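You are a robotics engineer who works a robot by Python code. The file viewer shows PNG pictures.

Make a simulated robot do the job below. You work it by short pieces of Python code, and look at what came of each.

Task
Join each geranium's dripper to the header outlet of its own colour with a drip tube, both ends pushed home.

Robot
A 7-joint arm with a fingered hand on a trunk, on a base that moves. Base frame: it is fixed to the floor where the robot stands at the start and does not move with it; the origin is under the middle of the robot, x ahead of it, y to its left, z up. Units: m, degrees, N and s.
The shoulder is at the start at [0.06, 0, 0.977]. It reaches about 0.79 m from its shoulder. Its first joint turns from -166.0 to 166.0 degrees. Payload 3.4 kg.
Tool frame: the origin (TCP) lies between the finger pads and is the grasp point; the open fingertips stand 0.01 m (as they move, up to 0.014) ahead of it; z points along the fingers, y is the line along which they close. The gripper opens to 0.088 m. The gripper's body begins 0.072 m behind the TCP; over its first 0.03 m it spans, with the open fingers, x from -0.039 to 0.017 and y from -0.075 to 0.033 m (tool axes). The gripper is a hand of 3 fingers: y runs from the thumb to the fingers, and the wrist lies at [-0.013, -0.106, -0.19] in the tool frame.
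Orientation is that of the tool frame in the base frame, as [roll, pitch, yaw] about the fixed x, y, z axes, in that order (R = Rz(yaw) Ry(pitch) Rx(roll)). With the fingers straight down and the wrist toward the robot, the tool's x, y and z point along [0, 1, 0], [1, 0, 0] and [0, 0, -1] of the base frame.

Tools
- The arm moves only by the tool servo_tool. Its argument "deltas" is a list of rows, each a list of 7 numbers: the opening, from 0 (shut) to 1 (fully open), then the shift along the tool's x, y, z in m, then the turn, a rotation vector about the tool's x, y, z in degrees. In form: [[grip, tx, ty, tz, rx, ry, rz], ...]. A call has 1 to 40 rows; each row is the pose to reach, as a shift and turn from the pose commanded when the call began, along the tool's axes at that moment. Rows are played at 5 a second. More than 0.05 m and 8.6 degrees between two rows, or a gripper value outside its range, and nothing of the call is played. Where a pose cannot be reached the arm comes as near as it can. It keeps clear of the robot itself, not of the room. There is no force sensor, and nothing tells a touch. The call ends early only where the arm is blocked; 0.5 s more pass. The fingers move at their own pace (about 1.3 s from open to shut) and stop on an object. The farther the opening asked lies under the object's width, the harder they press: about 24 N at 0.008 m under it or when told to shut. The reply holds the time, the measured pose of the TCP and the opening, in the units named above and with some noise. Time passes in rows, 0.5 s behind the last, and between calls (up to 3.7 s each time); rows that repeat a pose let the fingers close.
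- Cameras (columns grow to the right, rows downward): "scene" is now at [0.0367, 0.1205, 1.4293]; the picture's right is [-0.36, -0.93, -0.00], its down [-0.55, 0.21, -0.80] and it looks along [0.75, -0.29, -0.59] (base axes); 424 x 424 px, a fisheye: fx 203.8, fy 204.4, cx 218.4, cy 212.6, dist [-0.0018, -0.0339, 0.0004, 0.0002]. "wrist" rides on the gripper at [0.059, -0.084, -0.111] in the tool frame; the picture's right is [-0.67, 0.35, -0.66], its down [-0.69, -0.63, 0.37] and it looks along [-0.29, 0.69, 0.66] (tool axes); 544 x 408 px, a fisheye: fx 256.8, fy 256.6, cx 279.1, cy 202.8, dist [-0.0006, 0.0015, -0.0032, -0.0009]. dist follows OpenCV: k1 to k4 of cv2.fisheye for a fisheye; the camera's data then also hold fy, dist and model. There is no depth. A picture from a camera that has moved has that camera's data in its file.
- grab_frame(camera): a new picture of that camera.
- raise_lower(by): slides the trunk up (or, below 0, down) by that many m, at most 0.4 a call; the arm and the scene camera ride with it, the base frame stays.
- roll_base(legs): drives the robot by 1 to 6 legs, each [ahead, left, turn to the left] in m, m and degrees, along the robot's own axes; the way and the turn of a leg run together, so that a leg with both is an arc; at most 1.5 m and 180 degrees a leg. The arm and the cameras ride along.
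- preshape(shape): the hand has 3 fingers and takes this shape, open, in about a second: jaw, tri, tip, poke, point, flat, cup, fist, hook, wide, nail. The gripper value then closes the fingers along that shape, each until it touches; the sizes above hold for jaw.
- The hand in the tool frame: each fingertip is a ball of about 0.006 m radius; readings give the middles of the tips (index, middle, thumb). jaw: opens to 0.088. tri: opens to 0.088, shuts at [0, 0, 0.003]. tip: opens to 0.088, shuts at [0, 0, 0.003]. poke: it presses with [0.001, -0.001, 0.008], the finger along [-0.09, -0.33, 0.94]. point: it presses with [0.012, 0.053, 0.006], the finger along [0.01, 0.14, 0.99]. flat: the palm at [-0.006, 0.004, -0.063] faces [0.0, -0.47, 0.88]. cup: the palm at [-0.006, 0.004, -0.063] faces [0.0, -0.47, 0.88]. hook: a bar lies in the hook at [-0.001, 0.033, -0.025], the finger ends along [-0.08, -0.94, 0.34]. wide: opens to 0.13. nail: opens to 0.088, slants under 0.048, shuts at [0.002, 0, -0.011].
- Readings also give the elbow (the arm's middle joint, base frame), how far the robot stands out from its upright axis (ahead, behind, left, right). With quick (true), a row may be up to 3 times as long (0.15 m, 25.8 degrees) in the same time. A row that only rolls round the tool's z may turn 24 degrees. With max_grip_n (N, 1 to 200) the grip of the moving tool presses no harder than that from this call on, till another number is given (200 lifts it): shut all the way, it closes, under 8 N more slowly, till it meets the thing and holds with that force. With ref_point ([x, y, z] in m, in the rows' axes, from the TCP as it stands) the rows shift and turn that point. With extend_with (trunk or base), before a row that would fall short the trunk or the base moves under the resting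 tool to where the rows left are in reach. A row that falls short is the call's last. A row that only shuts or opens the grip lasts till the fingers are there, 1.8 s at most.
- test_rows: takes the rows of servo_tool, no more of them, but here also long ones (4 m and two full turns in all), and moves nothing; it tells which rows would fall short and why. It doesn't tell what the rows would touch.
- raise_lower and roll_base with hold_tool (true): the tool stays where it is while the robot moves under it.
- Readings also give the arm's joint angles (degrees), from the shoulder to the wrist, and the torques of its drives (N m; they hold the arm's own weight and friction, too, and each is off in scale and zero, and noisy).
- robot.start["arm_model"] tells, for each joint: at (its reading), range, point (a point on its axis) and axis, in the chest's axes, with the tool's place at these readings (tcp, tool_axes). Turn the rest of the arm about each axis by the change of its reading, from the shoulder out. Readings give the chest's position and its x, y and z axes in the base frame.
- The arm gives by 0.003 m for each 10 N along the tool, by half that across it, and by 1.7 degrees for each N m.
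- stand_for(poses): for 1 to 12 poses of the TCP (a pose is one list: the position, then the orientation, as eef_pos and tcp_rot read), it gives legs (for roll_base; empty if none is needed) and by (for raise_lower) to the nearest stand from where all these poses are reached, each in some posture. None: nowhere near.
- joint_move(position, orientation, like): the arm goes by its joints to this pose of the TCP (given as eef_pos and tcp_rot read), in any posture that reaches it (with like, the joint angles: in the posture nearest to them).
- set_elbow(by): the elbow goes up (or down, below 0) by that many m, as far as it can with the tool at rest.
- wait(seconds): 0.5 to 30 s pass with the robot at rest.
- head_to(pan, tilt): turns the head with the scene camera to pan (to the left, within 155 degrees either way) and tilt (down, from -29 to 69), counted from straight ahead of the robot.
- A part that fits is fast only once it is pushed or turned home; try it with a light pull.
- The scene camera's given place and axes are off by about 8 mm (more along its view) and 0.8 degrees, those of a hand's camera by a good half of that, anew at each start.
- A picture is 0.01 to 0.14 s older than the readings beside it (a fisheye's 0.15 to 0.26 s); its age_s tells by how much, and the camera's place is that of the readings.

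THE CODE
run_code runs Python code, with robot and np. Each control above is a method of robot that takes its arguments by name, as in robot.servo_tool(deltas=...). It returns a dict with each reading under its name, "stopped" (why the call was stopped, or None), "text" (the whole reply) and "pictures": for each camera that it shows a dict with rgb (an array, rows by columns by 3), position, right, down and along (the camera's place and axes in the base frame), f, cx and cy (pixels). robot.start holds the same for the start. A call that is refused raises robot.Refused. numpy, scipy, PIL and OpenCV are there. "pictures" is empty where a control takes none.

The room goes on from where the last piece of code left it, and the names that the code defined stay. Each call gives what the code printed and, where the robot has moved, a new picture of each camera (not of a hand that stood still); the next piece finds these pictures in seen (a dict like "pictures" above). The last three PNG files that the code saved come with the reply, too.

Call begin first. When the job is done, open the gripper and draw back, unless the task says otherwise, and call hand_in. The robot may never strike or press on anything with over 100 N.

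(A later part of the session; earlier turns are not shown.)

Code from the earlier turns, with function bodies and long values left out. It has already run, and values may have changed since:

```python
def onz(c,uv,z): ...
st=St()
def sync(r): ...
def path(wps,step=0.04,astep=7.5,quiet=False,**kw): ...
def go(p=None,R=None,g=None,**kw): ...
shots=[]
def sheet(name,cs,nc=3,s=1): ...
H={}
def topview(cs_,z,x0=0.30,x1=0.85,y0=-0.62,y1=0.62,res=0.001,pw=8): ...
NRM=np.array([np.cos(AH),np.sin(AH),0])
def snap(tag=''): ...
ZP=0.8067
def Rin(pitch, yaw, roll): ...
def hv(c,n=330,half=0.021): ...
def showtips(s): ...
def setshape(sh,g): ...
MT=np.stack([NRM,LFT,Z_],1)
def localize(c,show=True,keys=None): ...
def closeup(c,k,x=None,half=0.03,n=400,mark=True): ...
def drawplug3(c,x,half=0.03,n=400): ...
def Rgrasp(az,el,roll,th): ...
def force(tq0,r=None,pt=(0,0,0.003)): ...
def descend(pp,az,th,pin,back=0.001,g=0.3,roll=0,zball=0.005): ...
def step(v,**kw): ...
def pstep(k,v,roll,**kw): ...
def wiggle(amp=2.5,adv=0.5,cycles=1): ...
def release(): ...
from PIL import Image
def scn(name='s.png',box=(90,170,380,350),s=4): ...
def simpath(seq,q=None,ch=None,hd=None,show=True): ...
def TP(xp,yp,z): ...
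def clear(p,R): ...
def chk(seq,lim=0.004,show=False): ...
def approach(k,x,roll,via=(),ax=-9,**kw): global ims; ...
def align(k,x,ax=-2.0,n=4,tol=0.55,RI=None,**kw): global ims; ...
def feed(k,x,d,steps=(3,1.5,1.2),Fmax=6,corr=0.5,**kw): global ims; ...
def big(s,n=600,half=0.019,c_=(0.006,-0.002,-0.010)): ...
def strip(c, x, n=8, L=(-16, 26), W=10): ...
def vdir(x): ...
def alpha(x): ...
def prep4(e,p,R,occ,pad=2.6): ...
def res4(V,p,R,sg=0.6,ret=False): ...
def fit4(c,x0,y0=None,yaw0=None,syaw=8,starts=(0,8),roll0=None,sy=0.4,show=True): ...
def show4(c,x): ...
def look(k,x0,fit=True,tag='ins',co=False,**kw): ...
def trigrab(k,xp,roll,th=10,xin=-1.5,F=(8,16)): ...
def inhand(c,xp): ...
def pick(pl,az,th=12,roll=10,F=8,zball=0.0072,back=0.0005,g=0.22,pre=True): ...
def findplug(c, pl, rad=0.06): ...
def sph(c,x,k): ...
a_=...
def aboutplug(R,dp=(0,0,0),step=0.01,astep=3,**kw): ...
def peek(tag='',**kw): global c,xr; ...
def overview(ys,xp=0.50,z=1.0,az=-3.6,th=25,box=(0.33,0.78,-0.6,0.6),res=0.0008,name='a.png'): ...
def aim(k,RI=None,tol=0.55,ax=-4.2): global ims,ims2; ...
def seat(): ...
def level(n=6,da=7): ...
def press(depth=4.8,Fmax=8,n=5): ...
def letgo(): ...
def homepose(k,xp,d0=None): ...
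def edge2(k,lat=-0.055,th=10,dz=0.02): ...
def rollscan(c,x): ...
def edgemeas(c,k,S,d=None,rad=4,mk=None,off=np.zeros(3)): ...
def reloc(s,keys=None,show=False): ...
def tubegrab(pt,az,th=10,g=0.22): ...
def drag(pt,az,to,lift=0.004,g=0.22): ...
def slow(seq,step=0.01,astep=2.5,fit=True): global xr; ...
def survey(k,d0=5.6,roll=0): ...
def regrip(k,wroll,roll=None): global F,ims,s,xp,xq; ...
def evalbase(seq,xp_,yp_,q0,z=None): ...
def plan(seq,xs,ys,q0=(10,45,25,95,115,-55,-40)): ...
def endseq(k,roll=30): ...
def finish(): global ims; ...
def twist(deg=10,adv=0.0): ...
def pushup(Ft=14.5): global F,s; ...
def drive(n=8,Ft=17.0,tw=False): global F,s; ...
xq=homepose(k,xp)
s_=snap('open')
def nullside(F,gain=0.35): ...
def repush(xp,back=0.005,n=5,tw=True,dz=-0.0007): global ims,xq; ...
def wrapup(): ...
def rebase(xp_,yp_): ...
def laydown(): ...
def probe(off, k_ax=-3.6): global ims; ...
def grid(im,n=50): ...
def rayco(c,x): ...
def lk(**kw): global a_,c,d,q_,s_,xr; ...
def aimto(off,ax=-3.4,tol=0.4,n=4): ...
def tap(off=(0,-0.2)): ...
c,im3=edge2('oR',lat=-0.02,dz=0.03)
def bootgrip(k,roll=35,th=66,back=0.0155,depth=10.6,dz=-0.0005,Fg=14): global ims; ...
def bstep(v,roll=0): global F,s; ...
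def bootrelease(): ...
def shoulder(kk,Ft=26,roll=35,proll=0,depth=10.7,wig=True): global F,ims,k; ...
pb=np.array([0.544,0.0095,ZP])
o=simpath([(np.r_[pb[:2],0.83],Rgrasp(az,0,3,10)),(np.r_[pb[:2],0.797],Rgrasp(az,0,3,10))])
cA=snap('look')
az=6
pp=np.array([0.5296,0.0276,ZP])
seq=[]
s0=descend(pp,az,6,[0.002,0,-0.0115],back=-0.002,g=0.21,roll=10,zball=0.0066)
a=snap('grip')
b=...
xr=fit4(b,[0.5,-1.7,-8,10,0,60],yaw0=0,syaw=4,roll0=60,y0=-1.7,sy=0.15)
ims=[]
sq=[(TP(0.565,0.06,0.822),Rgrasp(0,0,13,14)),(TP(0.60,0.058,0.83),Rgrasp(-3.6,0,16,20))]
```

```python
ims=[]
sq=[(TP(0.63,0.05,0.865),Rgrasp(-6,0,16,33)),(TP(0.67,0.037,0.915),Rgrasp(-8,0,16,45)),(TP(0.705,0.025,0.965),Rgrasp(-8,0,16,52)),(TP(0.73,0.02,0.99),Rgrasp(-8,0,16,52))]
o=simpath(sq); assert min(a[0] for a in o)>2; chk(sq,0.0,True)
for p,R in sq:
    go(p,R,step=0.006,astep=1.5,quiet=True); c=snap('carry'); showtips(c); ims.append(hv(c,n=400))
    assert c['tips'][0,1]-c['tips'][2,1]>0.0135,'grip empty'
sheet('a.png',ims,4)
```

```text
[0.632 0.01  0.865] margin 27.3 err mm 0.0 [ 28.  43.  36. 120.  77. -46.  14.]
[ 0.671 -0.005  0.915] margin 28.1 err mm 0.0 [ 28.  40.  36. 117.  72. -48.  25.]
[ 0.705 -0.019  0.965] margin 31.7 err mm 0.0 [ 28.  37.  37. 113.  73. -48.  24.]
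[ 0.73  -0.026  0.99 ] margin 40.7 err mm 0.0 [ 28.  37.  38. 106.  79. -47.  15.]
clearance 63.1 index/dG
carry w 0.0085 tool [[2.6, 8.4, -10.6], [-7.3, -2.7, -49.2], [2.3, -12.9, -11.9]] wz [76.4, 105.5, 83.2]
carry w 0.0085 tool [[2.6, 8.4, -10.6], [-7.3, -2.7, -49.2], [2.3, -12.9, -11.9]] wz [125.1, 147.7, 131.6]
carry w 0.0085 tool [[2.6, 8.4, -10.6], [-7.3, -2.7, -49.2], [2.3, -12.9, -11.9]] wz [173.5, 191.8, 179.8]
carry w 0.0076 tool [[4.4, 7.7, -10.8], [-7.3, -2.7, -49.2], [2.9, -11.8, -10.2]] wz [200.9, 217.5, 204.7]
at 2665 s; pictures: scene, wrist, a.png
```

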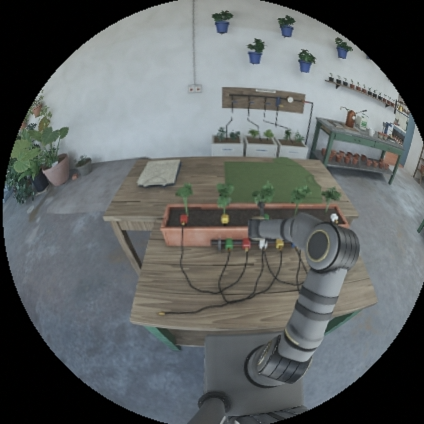

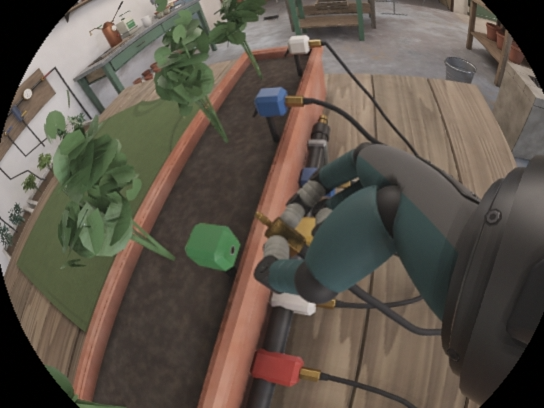

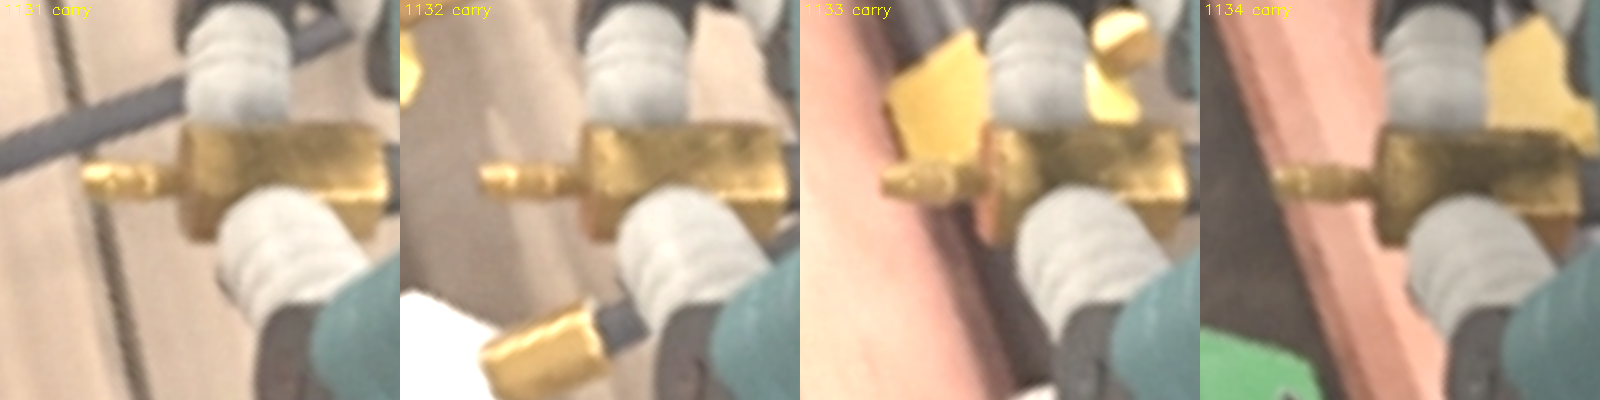

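```python
ims=[]
sq=[(TP(0.724,0.021,0.972),Rgrasp(-6,0,17,38)),(TP(0.722,0.022,0.962),Rgrasp(-4,0,18,25)),(TP(0.722,0.022,0.958),Rgrasp(-3.6,0,18,14))]
chk(sq,0.0,True)
for p,R in sq:
    go(p,R,step=0.005,astep=1.5,quiet=True); c=snap('carry'); showtips(c); ims.append(hv(c,n=400))
    assert c['tips'][0,1]-c['tips'][2,1]>0.0135,'grip empty'
sheet('a.png',ims,3)
k='dG'; st.y0=-2.2; st.roll0=40; st.tq0=st.last['joint torques']; ims=[]; ims2=[]; lk(); sheet('b.png',ims2,1)
```

```text
clearance 39.3 cam/fdG
carry w 0.0075 tool [[3.3, 7.7, -11.6], [-7.3, -2.7, -49.2], [2.9, -11.8, -10.2]] wz [183.7, 208.8, 188.1]
carry w 0.0075 tool [[3.3, 7.7, -11.6], [-7.3, -2.7, -49.2], [2.9, -11.8, -10.2]] wz [174.3, 205.7, 179.0]
carry w 0.0072 tool [[3.3, 7.7, -11.6], [-7.3, -2.7, -49.2], [1.5, -11.2, -12.2]] wz [170.9, 206.4, 176.9]
  1138 ins c [ -0.   -2.2 -12. ] pitch,yaw,roll [ 6.5  1.2 35.5] alpha 17.8 cost 59.8
   ball [-29.3  -1.9   5.4] app,ray,perp [-29.7  -4.3  -3.7] az,el [-3.  7.] hand [-45.2   0.8  -8.7] w 0.0072 F [ 0.2 -0.  -0.3]
at 2674 s; pictures: scene, wrist, a.png, b.png
```

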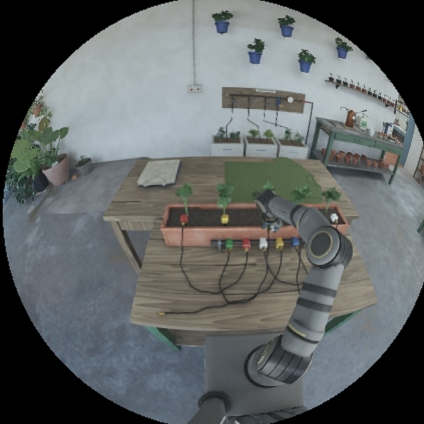

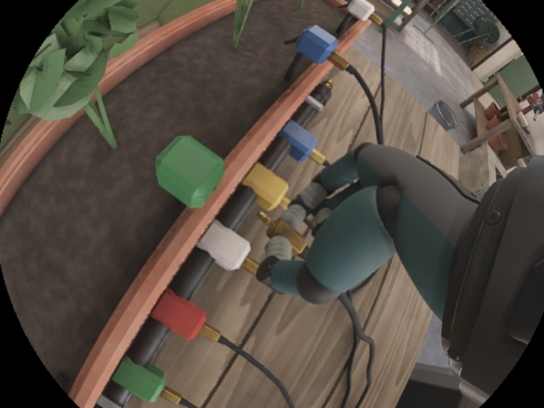

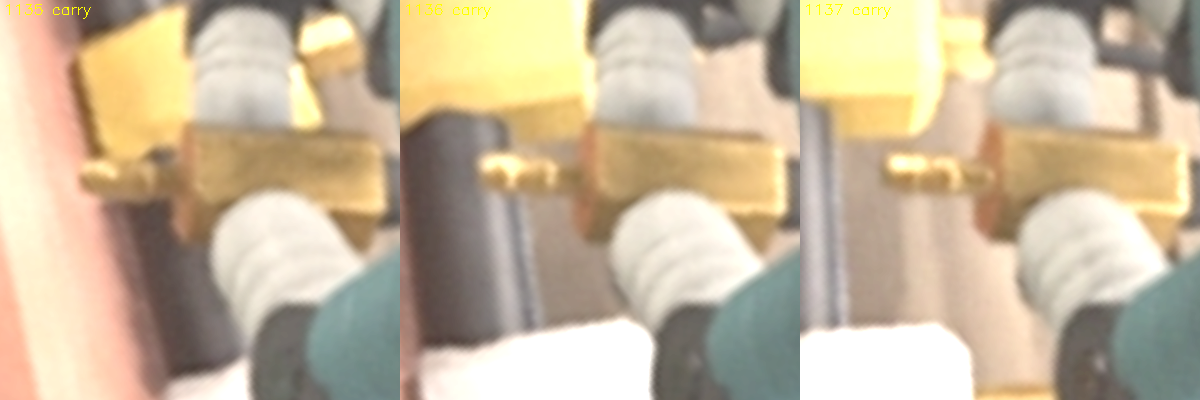

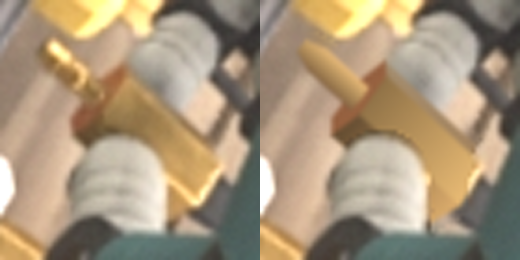

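```python
st.y0=-2.0; st.roll0=37; st.yaw0=0; RI=Rgrasp(-2.5,0,18,10); print(clear(H[k]+0.006*NRM-RI@(np.array([0,-2,-12])/1e3+0.021*Rin(8,0,0)[:,0]),RI))
ims=[];ims2=[]; aboutplug(RI,step=0.005,astep=1.5); st.tq0=st.last['joint torques']
lk(); step(np.array([-9,0,0])-s_); lk()
off=np.array([-0.1,-0.2]); ok=aimto(off,ax=-4.0,n=4,tol=0.5); print(ok)
sheet('a.png',ims,5); sheet('b.png',ims2[-3:],3)
```

```text
(np.float64(0.0008748888461426844), 'cam/fdG')
  1139 ins c [ -0.   -2.  -11.7] pitch,yaw,roll [ 5.5  0.7 36.9] alpha 18.7 cost 58.4
   ball [-29.3  -2.1   3.8] app,ray,perp [-29.7  -2.8  -3.3] az,el [-1.  4.] hand [-46.2   0.   -9.2] w 0.0072 F [-0.  -0.1  0.6]
  1140 ins c [ -0.1  -2.  -11.7] pitch,yaw,roll [ 5.3  0.3 37.6] alpha 19.1 cost 57.4
   ball [-9.   0.3  0. ] app,ray,perp [-9.  -0.1  0.2] az,el [-1.  5.] hand [-25.7   2.2 -13.1] w 0.0072 F [-0.3 -0.1  1.8]
True
at 2678 s; pictures: scene, wrist, a.png, b.png
```

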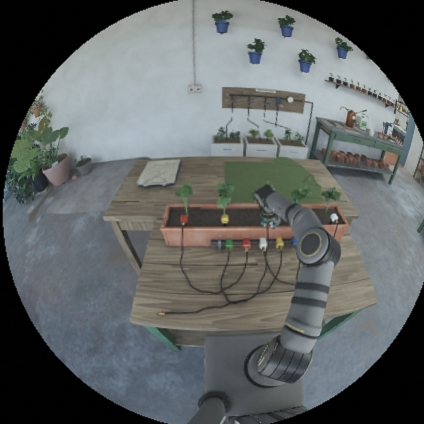

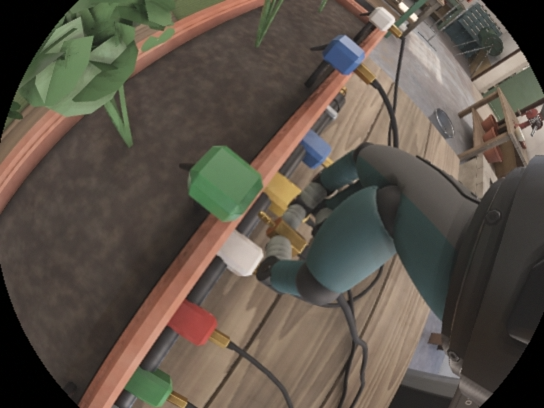

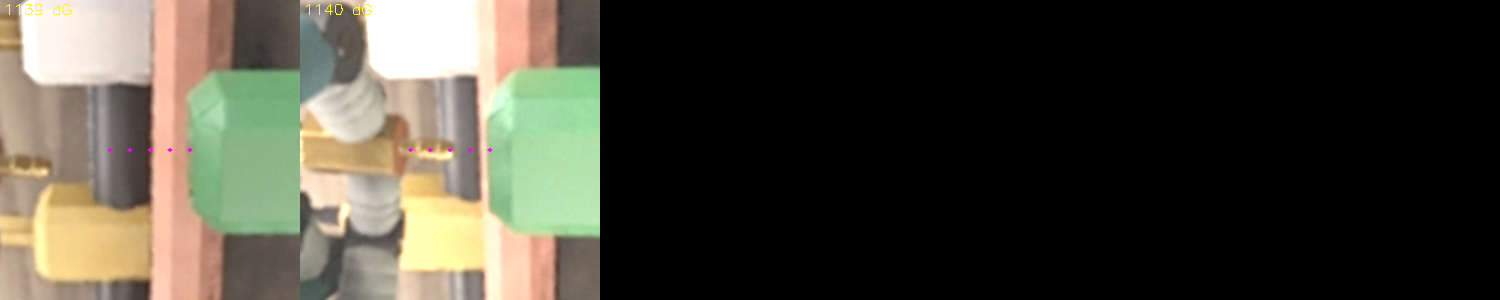

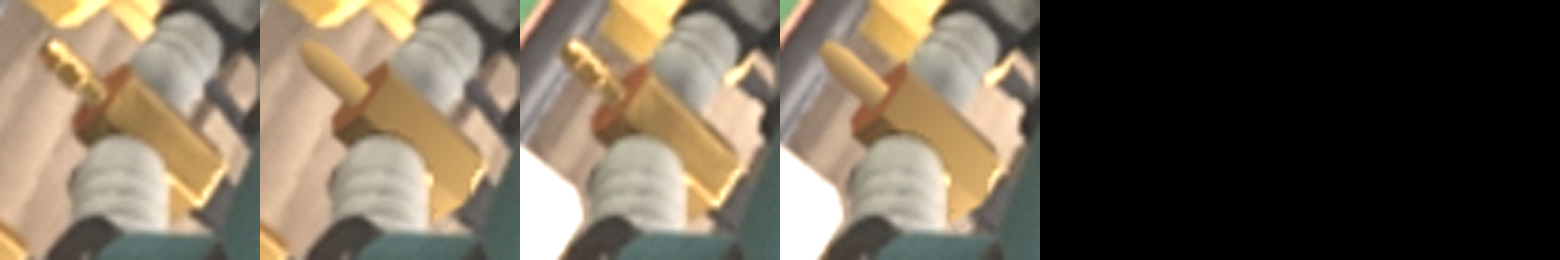

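```python
ims=[];ims2=[]; step(np.array([-4,*off])-s_); lk()
ok=aimto(off,ax=-4.0,n=4,tol=0.45); print(ok)
if ok: ok=tap(off); print(ok)
sheet('a.png',ims,5); sheet('b.png',ims2[-3:],3)
```

```text
1141 ins c [ -0.2  -2.  -11.8] pitch,yaw,roll [ 5.6  1.5 36.7] alpha 18.2 cost 55.6
   ball [-4.6 -0.4  0.2] app,ray,perp [-4.6 -0.1 -0.5] az,el [-2.  4.] hand [-21.2   1.9 -12.7] w 0.0072 F [-0.4 -0.1  2. ]
True
  1142 ins c [ -0.6  -2.  -12. ] pitch,yaw,roll [ 4.1 -3.6 40. ] alpha 22.8 cost 47.5
   ball [-1.9  1.3  0.9] app,ray,perp [-2.1 -1.3  0.9] az,el [3. 7.] hand [-18.    2.2 -13.2] w 0.0076 F [-0.1  0.   0. ]
  1143 ins c [ -0.7  -2.  -12.2] pitch,yaw,roll [ 3.8 -5.1 40.2] alpha 24.0 cost 41.6
   ball [-0.9  1.   0.7] app,ray,perp [-1.1 -1.   0.7] az,el [4. 8.] hand [-16.8   1.6 -13.8] w 0.0077 F [ 0.1 -0.  -0.2]
  1144 ins c [ -0.6  -2.  -12.4] pitch,yaw,roll [ 2.7 -5.2 39.5] alpha 25.0 cost 49.9
   ball [-0.1  0.4  0.8] app,ray,perp [-0.2 -0.9  0. ] az,el [4. 9.] hand [-16.    1.  -14.2] w 0.0063 F [ 1.2 -0.3 -0.7]
  1145 ins c [ -0.8  -2.  -12.3] pitch,yaw,roll [-0.  -4.3 36.4] alpha 26.5 cost 37.3
   ball [0.4 0.3 0.8] app,ray,perp [ 0.3 -0.9 -0. ] az,el [ 2. 11.] hand [-15.3   1.5 -14.8] w 0.007 F [ 2.1 -0.6  0.6]
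True
at 2683 s; pictures: scene, wrist, a.png, b.png
```

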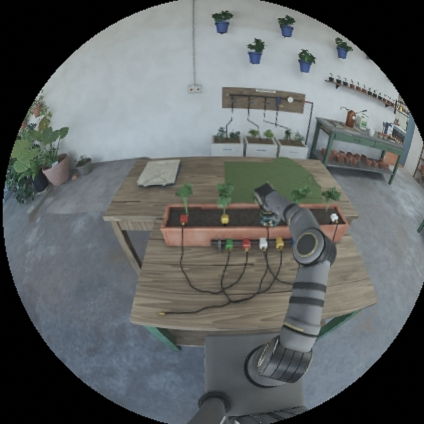

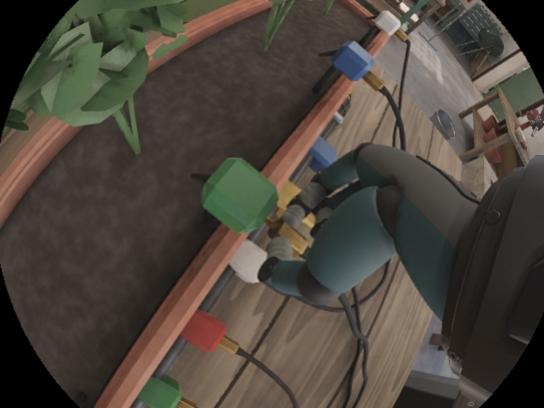

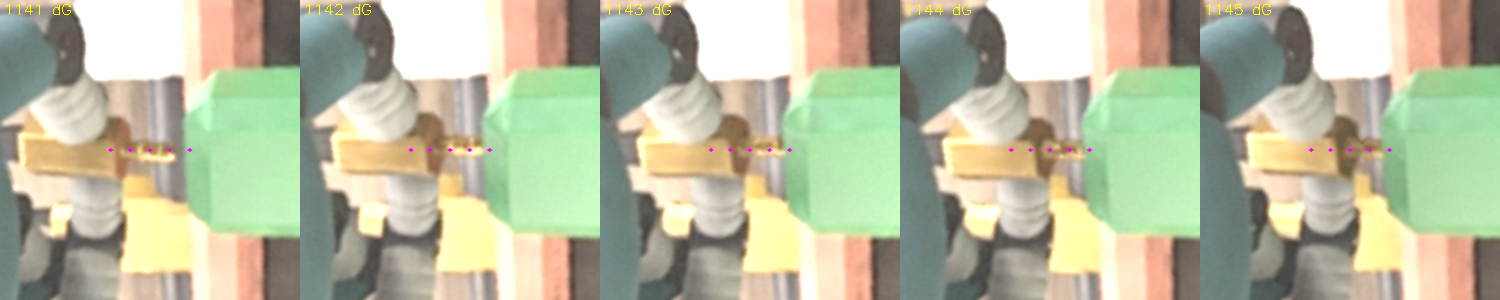

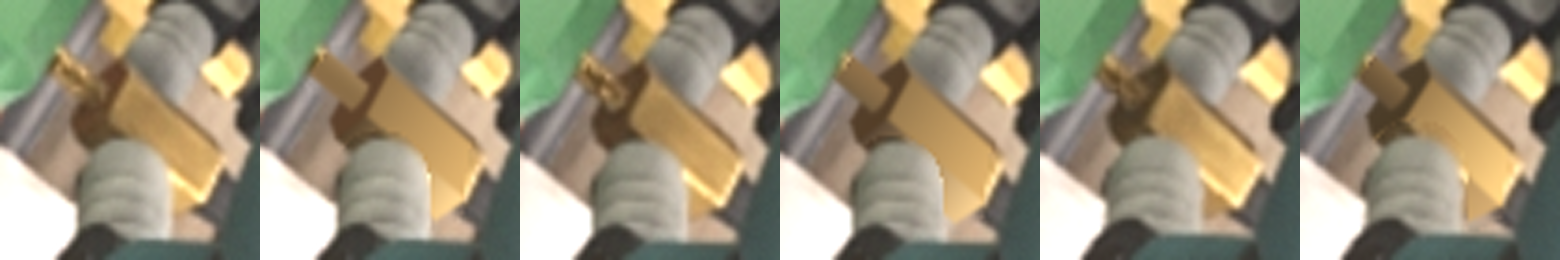

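```python
ims=[];ims2=[]
step([0.4,0.3,1.6]); lk()
if a_[2]>0.07: step([0.4,0.2,1.5]); lk()
sheet('a.png',ims,5); sheet('b.png',ims2[-3:],3)
```

```text
1146 ins c [ -1.   -2.  -12.6] pitch,yaw,roll [ 3.9 -2.9 38.8] alpha 22.7 cost 40.6
   ball [0.6 0.4 1. ] app,ray,perp [ 0.5 -1.1  0. ] az,el [2. 7.] hand [-15.    1.7 -13.6] w 0.0065 F [ 3.1 -0.2  1. ]
  1147 ins c [ -1.1  -2.  -12.7] pitch,yaw,roll [ 6.1 -2.1 38.5] alpha 20.6 cost 44.5
   ball [0.8 0.4 1.2] app,ray,perp [ 0.6 -1.2 -0. ] az,el [2. 5.] hand [-14.8   1.8 -12.7] w 0.0065 F [3.4 0.2 1.4]
at 2686 s; pictures: scene, wrist, a.png, b.png
```

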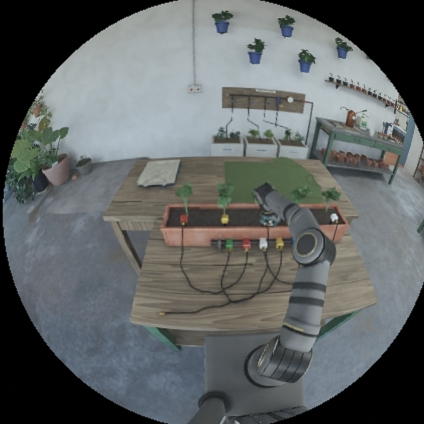

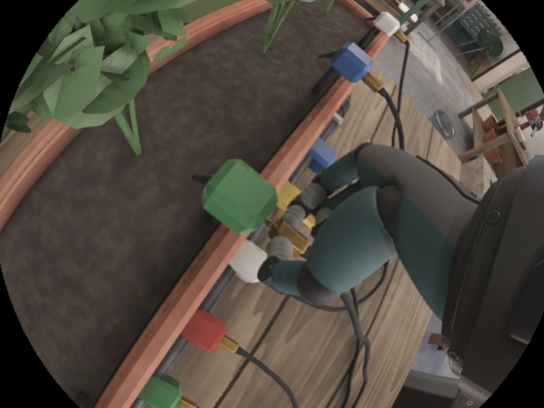

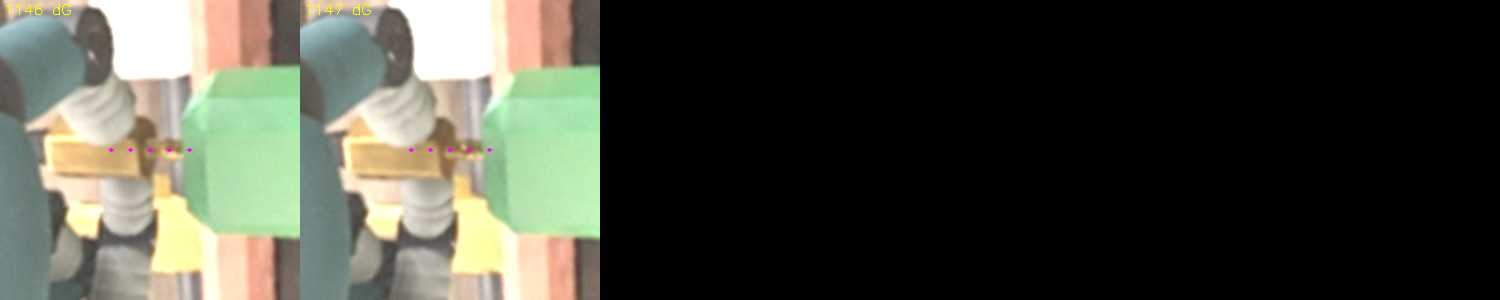

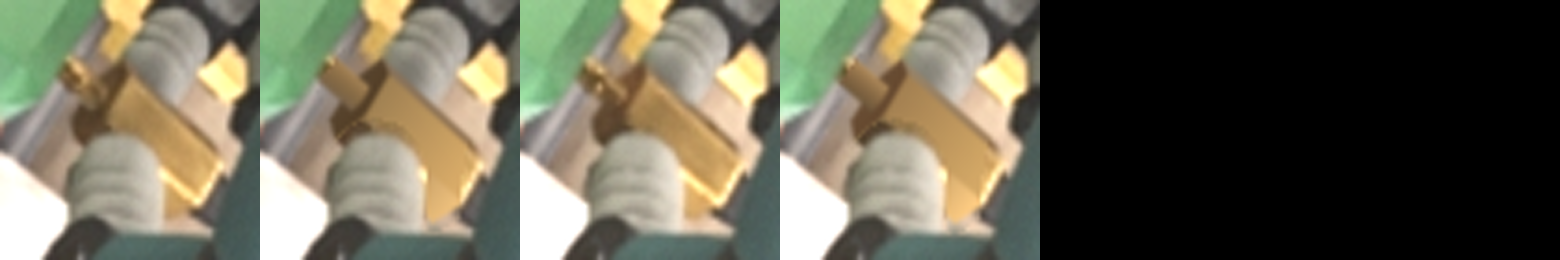

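```python
ims=[];ims2=[]; st.Fg=8
def press2(depth=5.0,Fmax=9,n=6,kz=0.2):
    for i in range(n):
        if q_[0]+2>depth or c['F'][0]>Fmax: break
        if c['F'][0]>2.8 and st.Fg<13: path([(st.p,st.R,0.0)]*2,max_grip_n=13,quiet=True); st.Fg=13
        g_=1.0 if abs(q_[1])<2.5 else 0.0   # trust the tilt only while the fit is sane
        step([1.2,g_*kz*20*np.clip(a_[1],-0.1,0.1)-0.1*c['F'][1],g_*kz*20*np.clip(a_[2],-0.1,0.1)-0.05*c['F'][2]]); lk()
    return q_[0]+2
print(press2())
sheet('a.png',ims,5); sheet('b.png',ims2[-3:],3)
```

```text
1148 ins c [ -1.   -2.  -13.2] pitch,yaw,roll [ 6.4 -2.6 39.1] alpha 20.7 cost 49.6
   ball [1.1 0.6 1.8] app,ray,perp [ 0.8 -1.9 -0.1] az,el [2. 4.] hand [-14.6   2.  -12.5] w 0.0062 F [3.4 0.1 1.2]
  1149 ins c [ -1.5  -2.  -13.4] pitch,yaw,roll [ 7.9 -3.8 37.5] alpha 20.5 cost 55.5
   ball [2.1 0.9 2.2] app,ray,perp [ 1.7 -2.3  0. ] az,el [4. 3.] hand [-13.1   1.8 -11.8] w 0.0061 F [5.6 0.7 2. ]
  1150 ins c [ -1.5  -2.  -13.5] pitch,yaw,roll [ 9.7 -4.2 37.7] alpha 19.4 cost 55.9
   ball [2.2 1.  2.5] app,ray,perp [ 1.8 -2.7 -0. ] az,el [5. 2.] hand [-12.9   1.6 -11.1] w 0.0061 F [6.1 0.8 2. ]
  1151 ins c [ -1.6  -2.  -13.2] pitch,yaw,roll [ 8.4 -3.4 36.5] alpha 19.9 cost 73.8
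   ball [3.3 1.2 2.1] app,ray,perp [ 2.9 -2.4  0.3] az,el [4. 3.] hand [-11.8   2.1 -11.5] w 0.0061 F [6.9 0.2 1. ]
  1152 ins c [ -1.8  -2.  -13.1] pitch,yaw,roll [ 6.6 -3.6 37.1] alpha 21.6 cost 70.4
   ball [3.5 1.4 2.2] app,ray,perp [ 3.1 -2.6  0.5] az,el [3. 5.] hand [-11.3   2.4 -11.9] w 0.0062 F [8.2 0.5 1.6]
5.117013893913796
at 2692 s; pictures: scene, wrist, a.png, b.png
```

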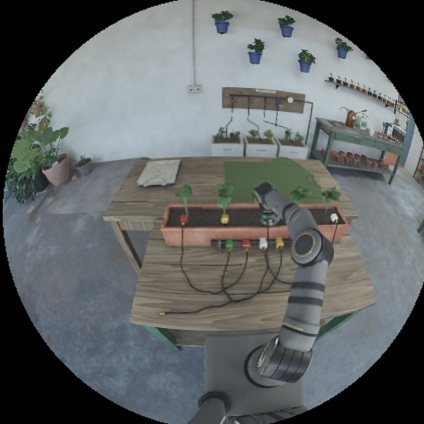

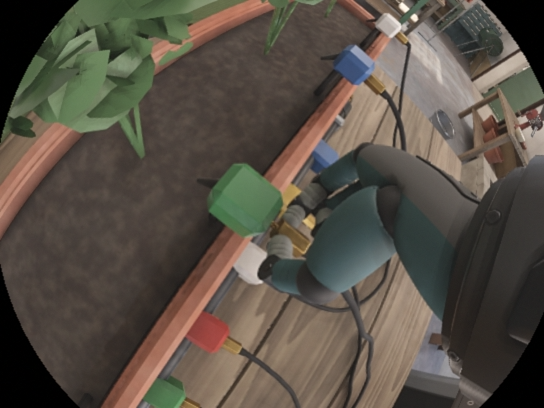

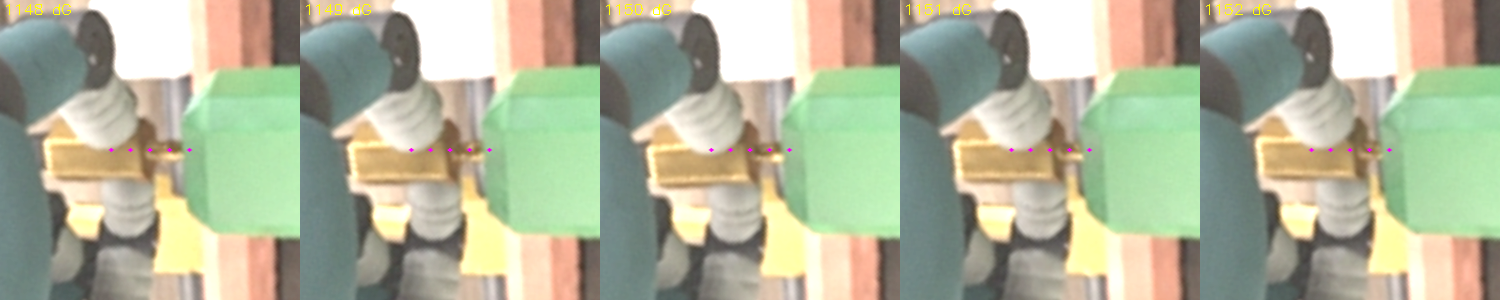

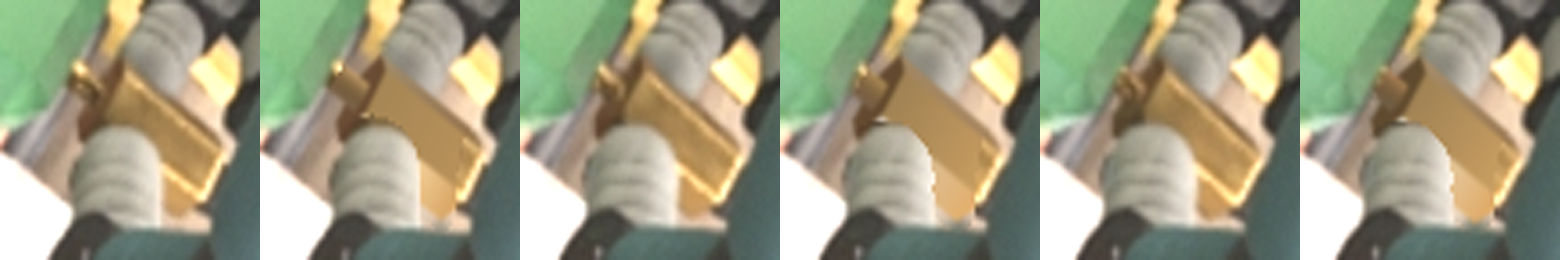

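```python
ims=[]; st.y0=None
F=force(st.tq0)[0]; step([-max(F[0],0)*0.4,0,-0.5]); go(g=0.27,max_grip_n=200,quiet=True); s=snap('open'); localize(s,False); ims.append(closeup(s,k,n=400))
go(st.p+0.028*Rgrasp(-3.6,0,18,0)[:,2]*-1-0.016*NRM,step=0.01,quiet=True)
xp,sv=survey(k,5.3,-5); Image.fromarray(np.hstack(ims+[drawplug3(s,xp) for s in sv]+[closeup(sv[1],k,n=400)])).save('b.png')
```

```text
plug [748.9 -24.6 970.2 -10.7 -10.5 -13. ]
  tip-hole [ 3.5 -1.7 -3.6] rel az -7.1
at 2699 s; pictures: scene, wrist, b.png
```

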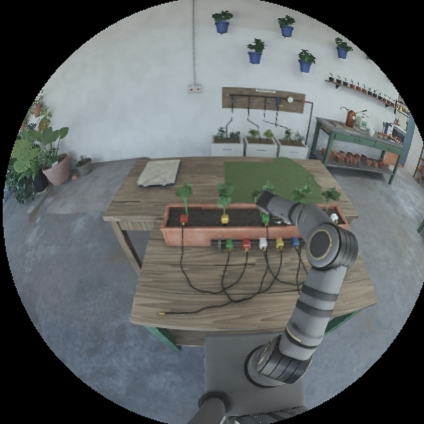

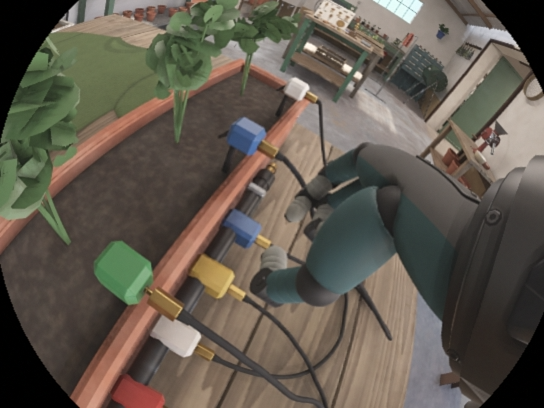

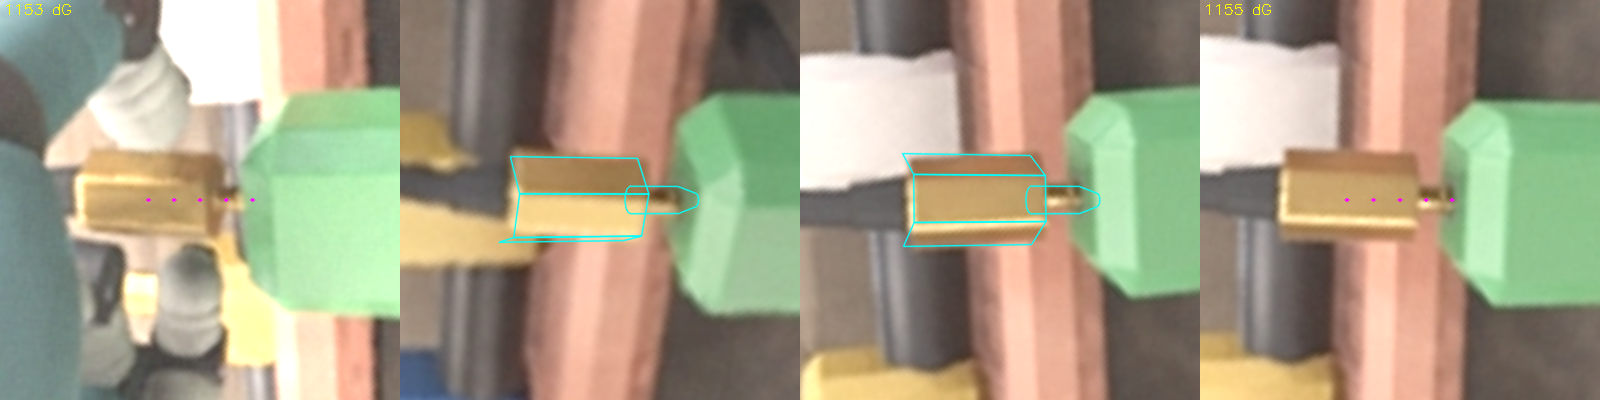

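```python
xp=np.r_[(H[k]+MT@np.array([5.1-21,0.4,-0.6])/1e3)*1e3,-3.6,0,-9]
ok=repush(xp,back=0.0045,n=3,dz=-0.0006); print(ok); sheet('a.png',ims,5)
```

```text
roll 21.0
  servo err [0.7 1.7 0.4] [0.32 0.01 0.08]
  servo err [-0.5 -0.6  0.2] [-0.2   0.04  0.09]
grip w 0.0114 tool [[0.3, 10.5, 2.8], [-7.2, -2.2, -48.7], [1.5, -9.6, 2.4]] wz [165.5, 184.1, 173.9]
grip w 0.0084 tool [[0.8, 9.1, 2.6], [-7.2, -2.2, -48.7], [0.2, -9.3, 2.2]] wz [166.5, 184.0, 172.7]
F [ 0.3  0.5 -0.1]
1160 [2.0, -0.0, -0.0] depth,yaw [ 5.3 -2.9] moved [ 0.4  0.1 -0.1] F [ 3.3  0.7 -0.1] [[0.8, 9.1, 2.6], [0.2, -9.3, 2.2]]
1161 [2.0, -0.03, 0.06] depth,yaw [ 5.4 -2.6] moved [ 0.9 -0.4  0.2] F [ 7.5 -0.3  0. ] [[0.8, 9.1, 2.6], [0.2, -9.3, 2.2]]
1162 [2.0, 0.15, -0.06] depth,yaw [ 5.7 -2.1] moved [ 1.3 -0.4  0.4] F [10.1  0.1  0.1] [[0.8, 9.1, 2.6], [-0.6, -9.0, 3.4]]
1163 [2.0, 0.17, -0.15] depth,yaw [ 5.5 -2.1] moved [ 2.1 -0.6  0.8] F [13.5  0.1  0.6] [[0.8, 9.1, 2.6], [-0.6, -9.0, 3.4]]
1164 [1.5, 0.24, -0.42] depth,yaw [ 5.6 -2.1] moved [ 2.5 -0.4  0.4] F [18.   0.4 -1.2] [[0.8, 9.1, 2.6], [-0.6, -9.0, 3.4]]
1165 [0, 0, 0] depth,yaw [ 7.3 -2.1] moved [ 3.3 -0.1  0.3] F [12.6  0.4 -1.1] [[0.8, 9.1, 2.6], [-0.3, -9.7, 2.1]]
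1166 [0, 0, 0] depth,yaw [10.  -6.1] moved [6.1 0.8 0.1] F [11.7 -0.  -0.7] [[0.8, 9.1, 2.6], [1.6, -8.6, 1.6]]
1167 [0, 0, 0] depth,yaw [10.9 -2. ] moved [7.6 0.  1.3] F [13.3  0.  -0.5] [[0.8, 9.1, 2.6], [0.7, -9.9, 1.9]]
False
at 2726 s; pictures: scene, wrist, a.png
```

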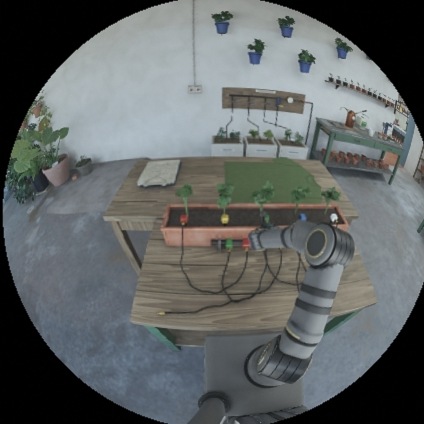

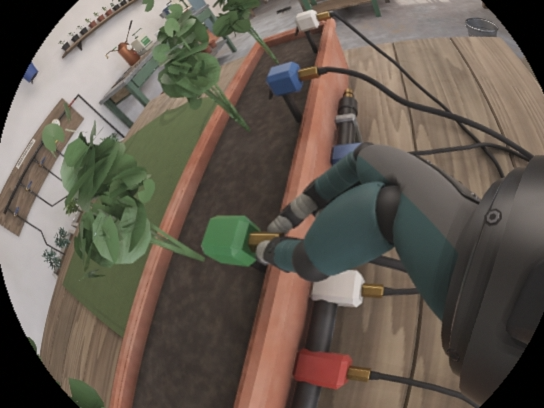

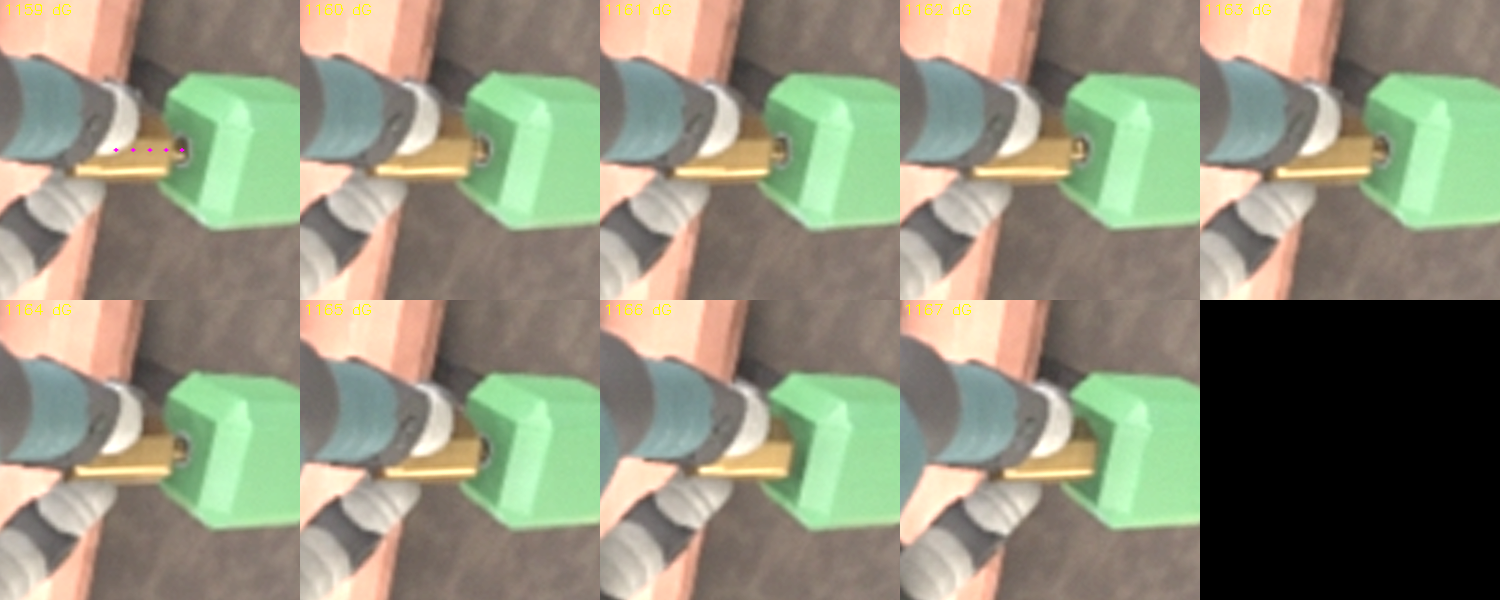

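```python
ims=[]; twist(10,1.8); F,s=pstep(k,[0,0,0],xq[5]); wiggle(2.0,float(np.clip((17.5-F[0])*0.45,0,1.8))); F,s=pstep(k,[0,0,0],xq[5])
release(); go(H[k]-0.06*NRM+[0,0,0.05],Rgrasp(-3.6,0,0,30),quiet=True)
c,im=edge2(k,lat=-0.02,th=12,dz=0.025); Image.fromarray(np.hstack([im,im3])).save('b.png')
```

```text
1168 [0, 0, 0] depth,yaw [11.3 -3.2] moved [ 9.  -0.3  1.2] F [15.4  1.4 -3.4] [[1.1, 7.9, 1.6], [-1.6, -9.7, 2.8]]
1169 [0, 0, 0] depth,yaw [11.1 -1.4] moved [ 9.  -0.1  1. ] F [15.3  0.4 -1.6] [[1.1, 7.9, 1.6], [0.1, -10.4, 2.1]]
cam ax mm 0.5 dist 0.16
at 2739 s; pictures: scene, wrist, b.png
```

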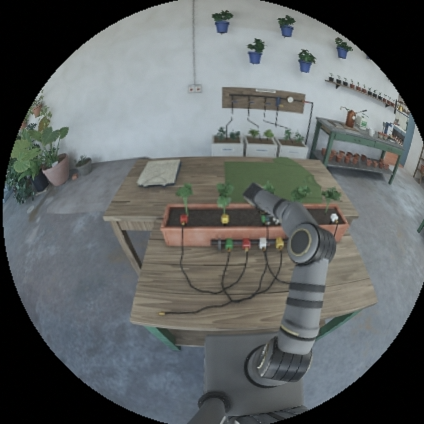

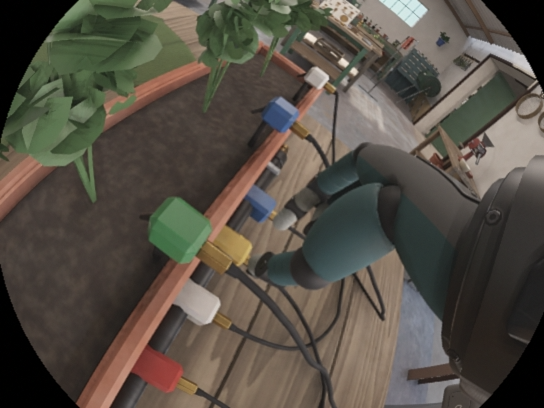

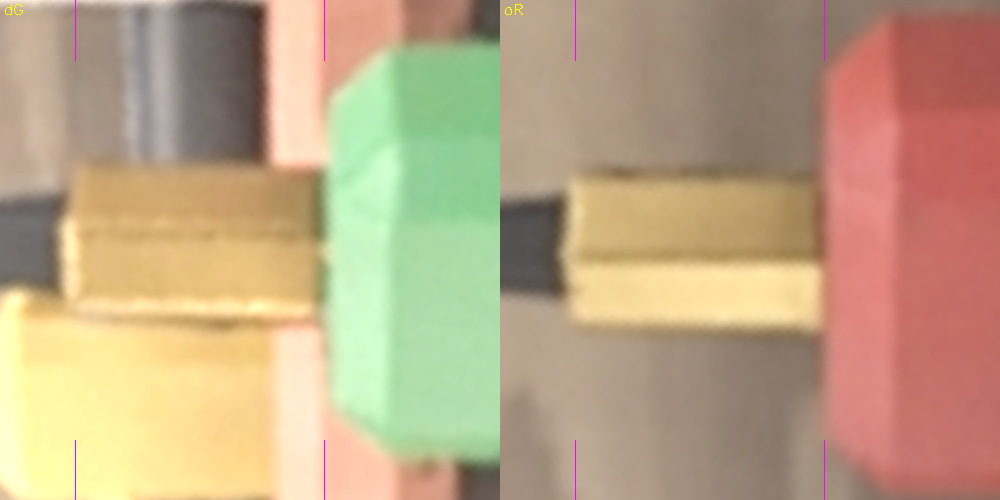

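```python
seq=[(TP(0.66,0.02,1.03),Rgrasp(-3.6,0,0,15)),(TP(0.58,0.06,1.02),Rgrasp(-3.6,0,0,15))]; chk(seq,0.0,True)
for p,R in seq: go(p,R,quiet=True)
sc=scn(box=(110,190,380,340)); print(onz(sc,(162,313),ZP))
sq=[(np.array([0.44,0.41,0.845]),Rgrasp(88,0,0,12)),(np.array([0.435,0.44,0.795]),Rgrasp(88,0,10,12)),(np.array([0.50,0.42,0.87]),Rgrasp(70,0,10,30)),(np.array([0.60,0.32,0.95]),Rgrasp(45,0,10,50)),(np.array([0.70,0.18,0.98]),Rgrasp(10,0,10,50))]+endseq('dY')
plan(sq,[0.11,0.125],[0.20,0.25,0.30],q0=(0,40,20,130,40,-40,0))
```

```text
clearance 35.3 cam/fdG
[0.4499 0.4315 0.8067]
0.11 0.2 (6, 35, np.float64(0.1)) j4 [144, 132, 138, 140, 118, 41, 79, 103] j6 [-45, -37, -35, -38, -41, -87, -72, -37]
0.11 0.25 (1, 31, np.float64(52.2)) j4 [147, 140, 145, 143, 120, 47, 82, 104] j6 [-44, -37, -33, -35, -35, -82, -66, -31]
0.11 0.3 (0, 23, np.float64(134.9)) j4 [147, 146, 147, 144, 120, 48, 84, 103] j6 [-42, -38, -31, -31, -29, -77, -60, -24]
0.125 0.2 (3, 37, np.float64(0.1)) j4 [146, 134, 141, 143, 122, 51, 85, 107] j6 [-47, -39, -37, -39, -41, -85, -71, -38]
0.125 0.25 (0, 32, np.float64(77.5)) j4 [147, 142, 147, 146, 124, 56, 88, 108] j6 [-46, -40, -35, -36, -35, -80, -65, -33]
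0.125 0.3 (0, 23, np.float64(181.1)) j4 [147, 147, 147, 147, 123, 57, 89, 108] j6 [-42, -41, -33, -33, -29, -75, -58, -26]
at 2742 s; pictures: scene, wrist, s.png
```

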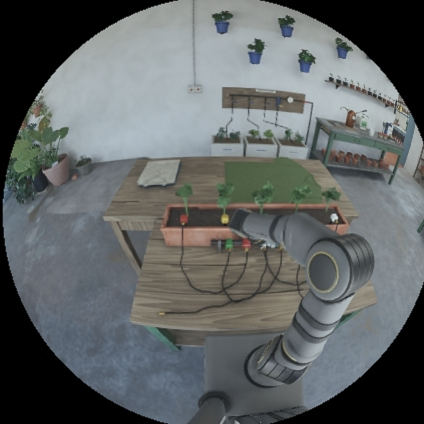

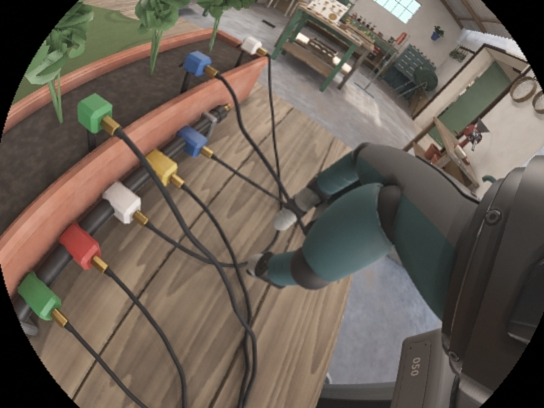

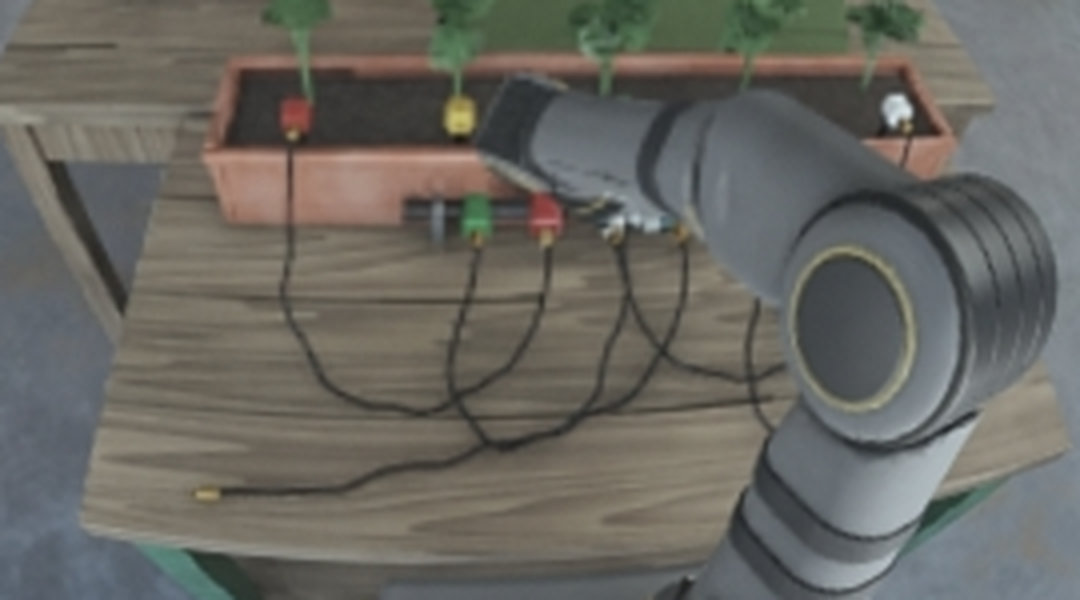

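```python
setshape('nail',0.25); r=rebase(0.112,0.205); sync(r)
sq=[(np.array([0.53,0.36,0.92]),Rgrasp(45,0,0,12)),(np.array([0.465,0.395,0.845]),Rgrasp(83,0,8,12))]; o=simpath(sq); assert min(a[0] for a in o)>2
for p,R in sq: go(p,R,0.22,quiet=True)
cA=snap('look'); pl,az=findplug(cA,[0.445,0.435],0.045); print(pl,az)
o=simpath([(np.r_[pl[:2],0.82],Rgrasp(az,0,10,12)),(np.r_[pl[:2],0.795],Rgrasp(az,0,10,12))])
```

```text
base [0.1227, 0.1924, -3.6] table frame 0.11037698362070904 0.1997247392958462 None chest [0.1199, 0.1938, 1.1197]
[0.53 0.36 0.92] margin 18.4 err mm 0.0 [  6.  34.  54. 128.  92. -61. -26.]
[0.465 0.395 0.845] margin 8.3 err mm 0.0 [  8.  42.  49. 139.  58. -42. -29.]
[([0.436, 0.426], 96, 504)]
[0.4361 0.4263 0.8067] 96.39762084253182
[0.436 0.426 0.82 ] margin 9.1 err mm 0.0 [  3.  49.  47. 137.  50. -40. -33.]
[0.436 0.426 0.795] margin 12.6 err mm 0.0 [  2.  55.  44. 134.  44. -43. -31.]
at 2750 s; pictures: scene, wrist
```

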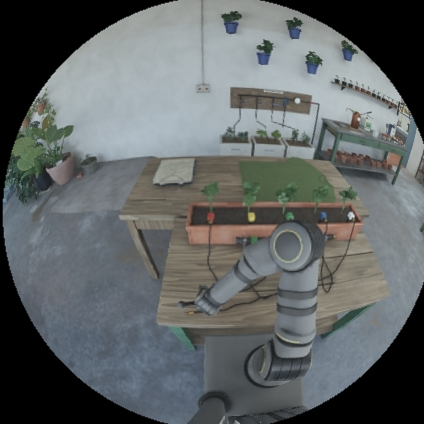

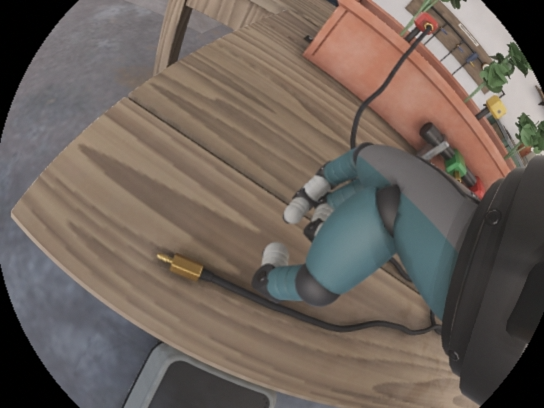

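```python
xr,azp=pick(pl,az,th=12,back=-0.001,zball=0.0064,g=0.21,pre=False); st.roll0=rollscan(shots[-1],xr); xr[5]=60; xr=fit4(shots[-1],xr,yaw0=0,syaw=4,roll0=60,y0=-1.7,sy=0.15)
Image.fromarray(show4(shots[-1],xr)).save('b.png')
```

```text
plug [435.8 428.2 806.7  95.7]
  servo err [-0.7  2.3 -1.2] [0.07 0.28 0.31] read [-0.4  1.5 -1.3]
  servo err [ 1.6 -1.2  0.8] [-0.11 -0.3  -0.12] read [ 0.8 -0.3 -0.1]
down w 0.0192 tool [[2.1, 14.4, -10.9], [-7.9, -2.3, -39.9], [2.0, -16.0, -11.2]] wz [5.6, 34.4, 11.1]
   lag [ 0.  -0.5  2.2] F [-2.5 -1.7 -4.9]
grip w 0.0103 tool [[2.8, 8.0, -11.1], [-6.9, -2.4, -49.0], [2.2, -11.0, -11.5]] wz [5.8, 42.1, 9.3]
lift w 0.0075 tool [[2.5, 9.0, -11.3], [-7.2, -3.2, -46.2], [1.5, -12.3, -12.6]] wz [7.5, 41.2, 12.3]
lift w 0.0073 tool [[3.1, 8.6, -10.0], [-7.2, -3.2, -46.2], [1.5, -12.3, -12.6]] wz [26.5, 61.3, 32.4]
  1179 lift c [ 2.5 -1.6 -7.4] pitch,yaw,roll [ 9.7  0.  58.2] alpha 14.4 cost 52.0
rollscan [ 47.1  68.9  98.4 111.1 101.9  65. ]
  1179 lift c [ 2.6 -1.7 -7.4] pitch,yaw,roll [ 9.7 -0.1 58.8] alpha 14.4 cost 49.9
at 2761 s; pictures: scene, wrist, a.png, b.png
```

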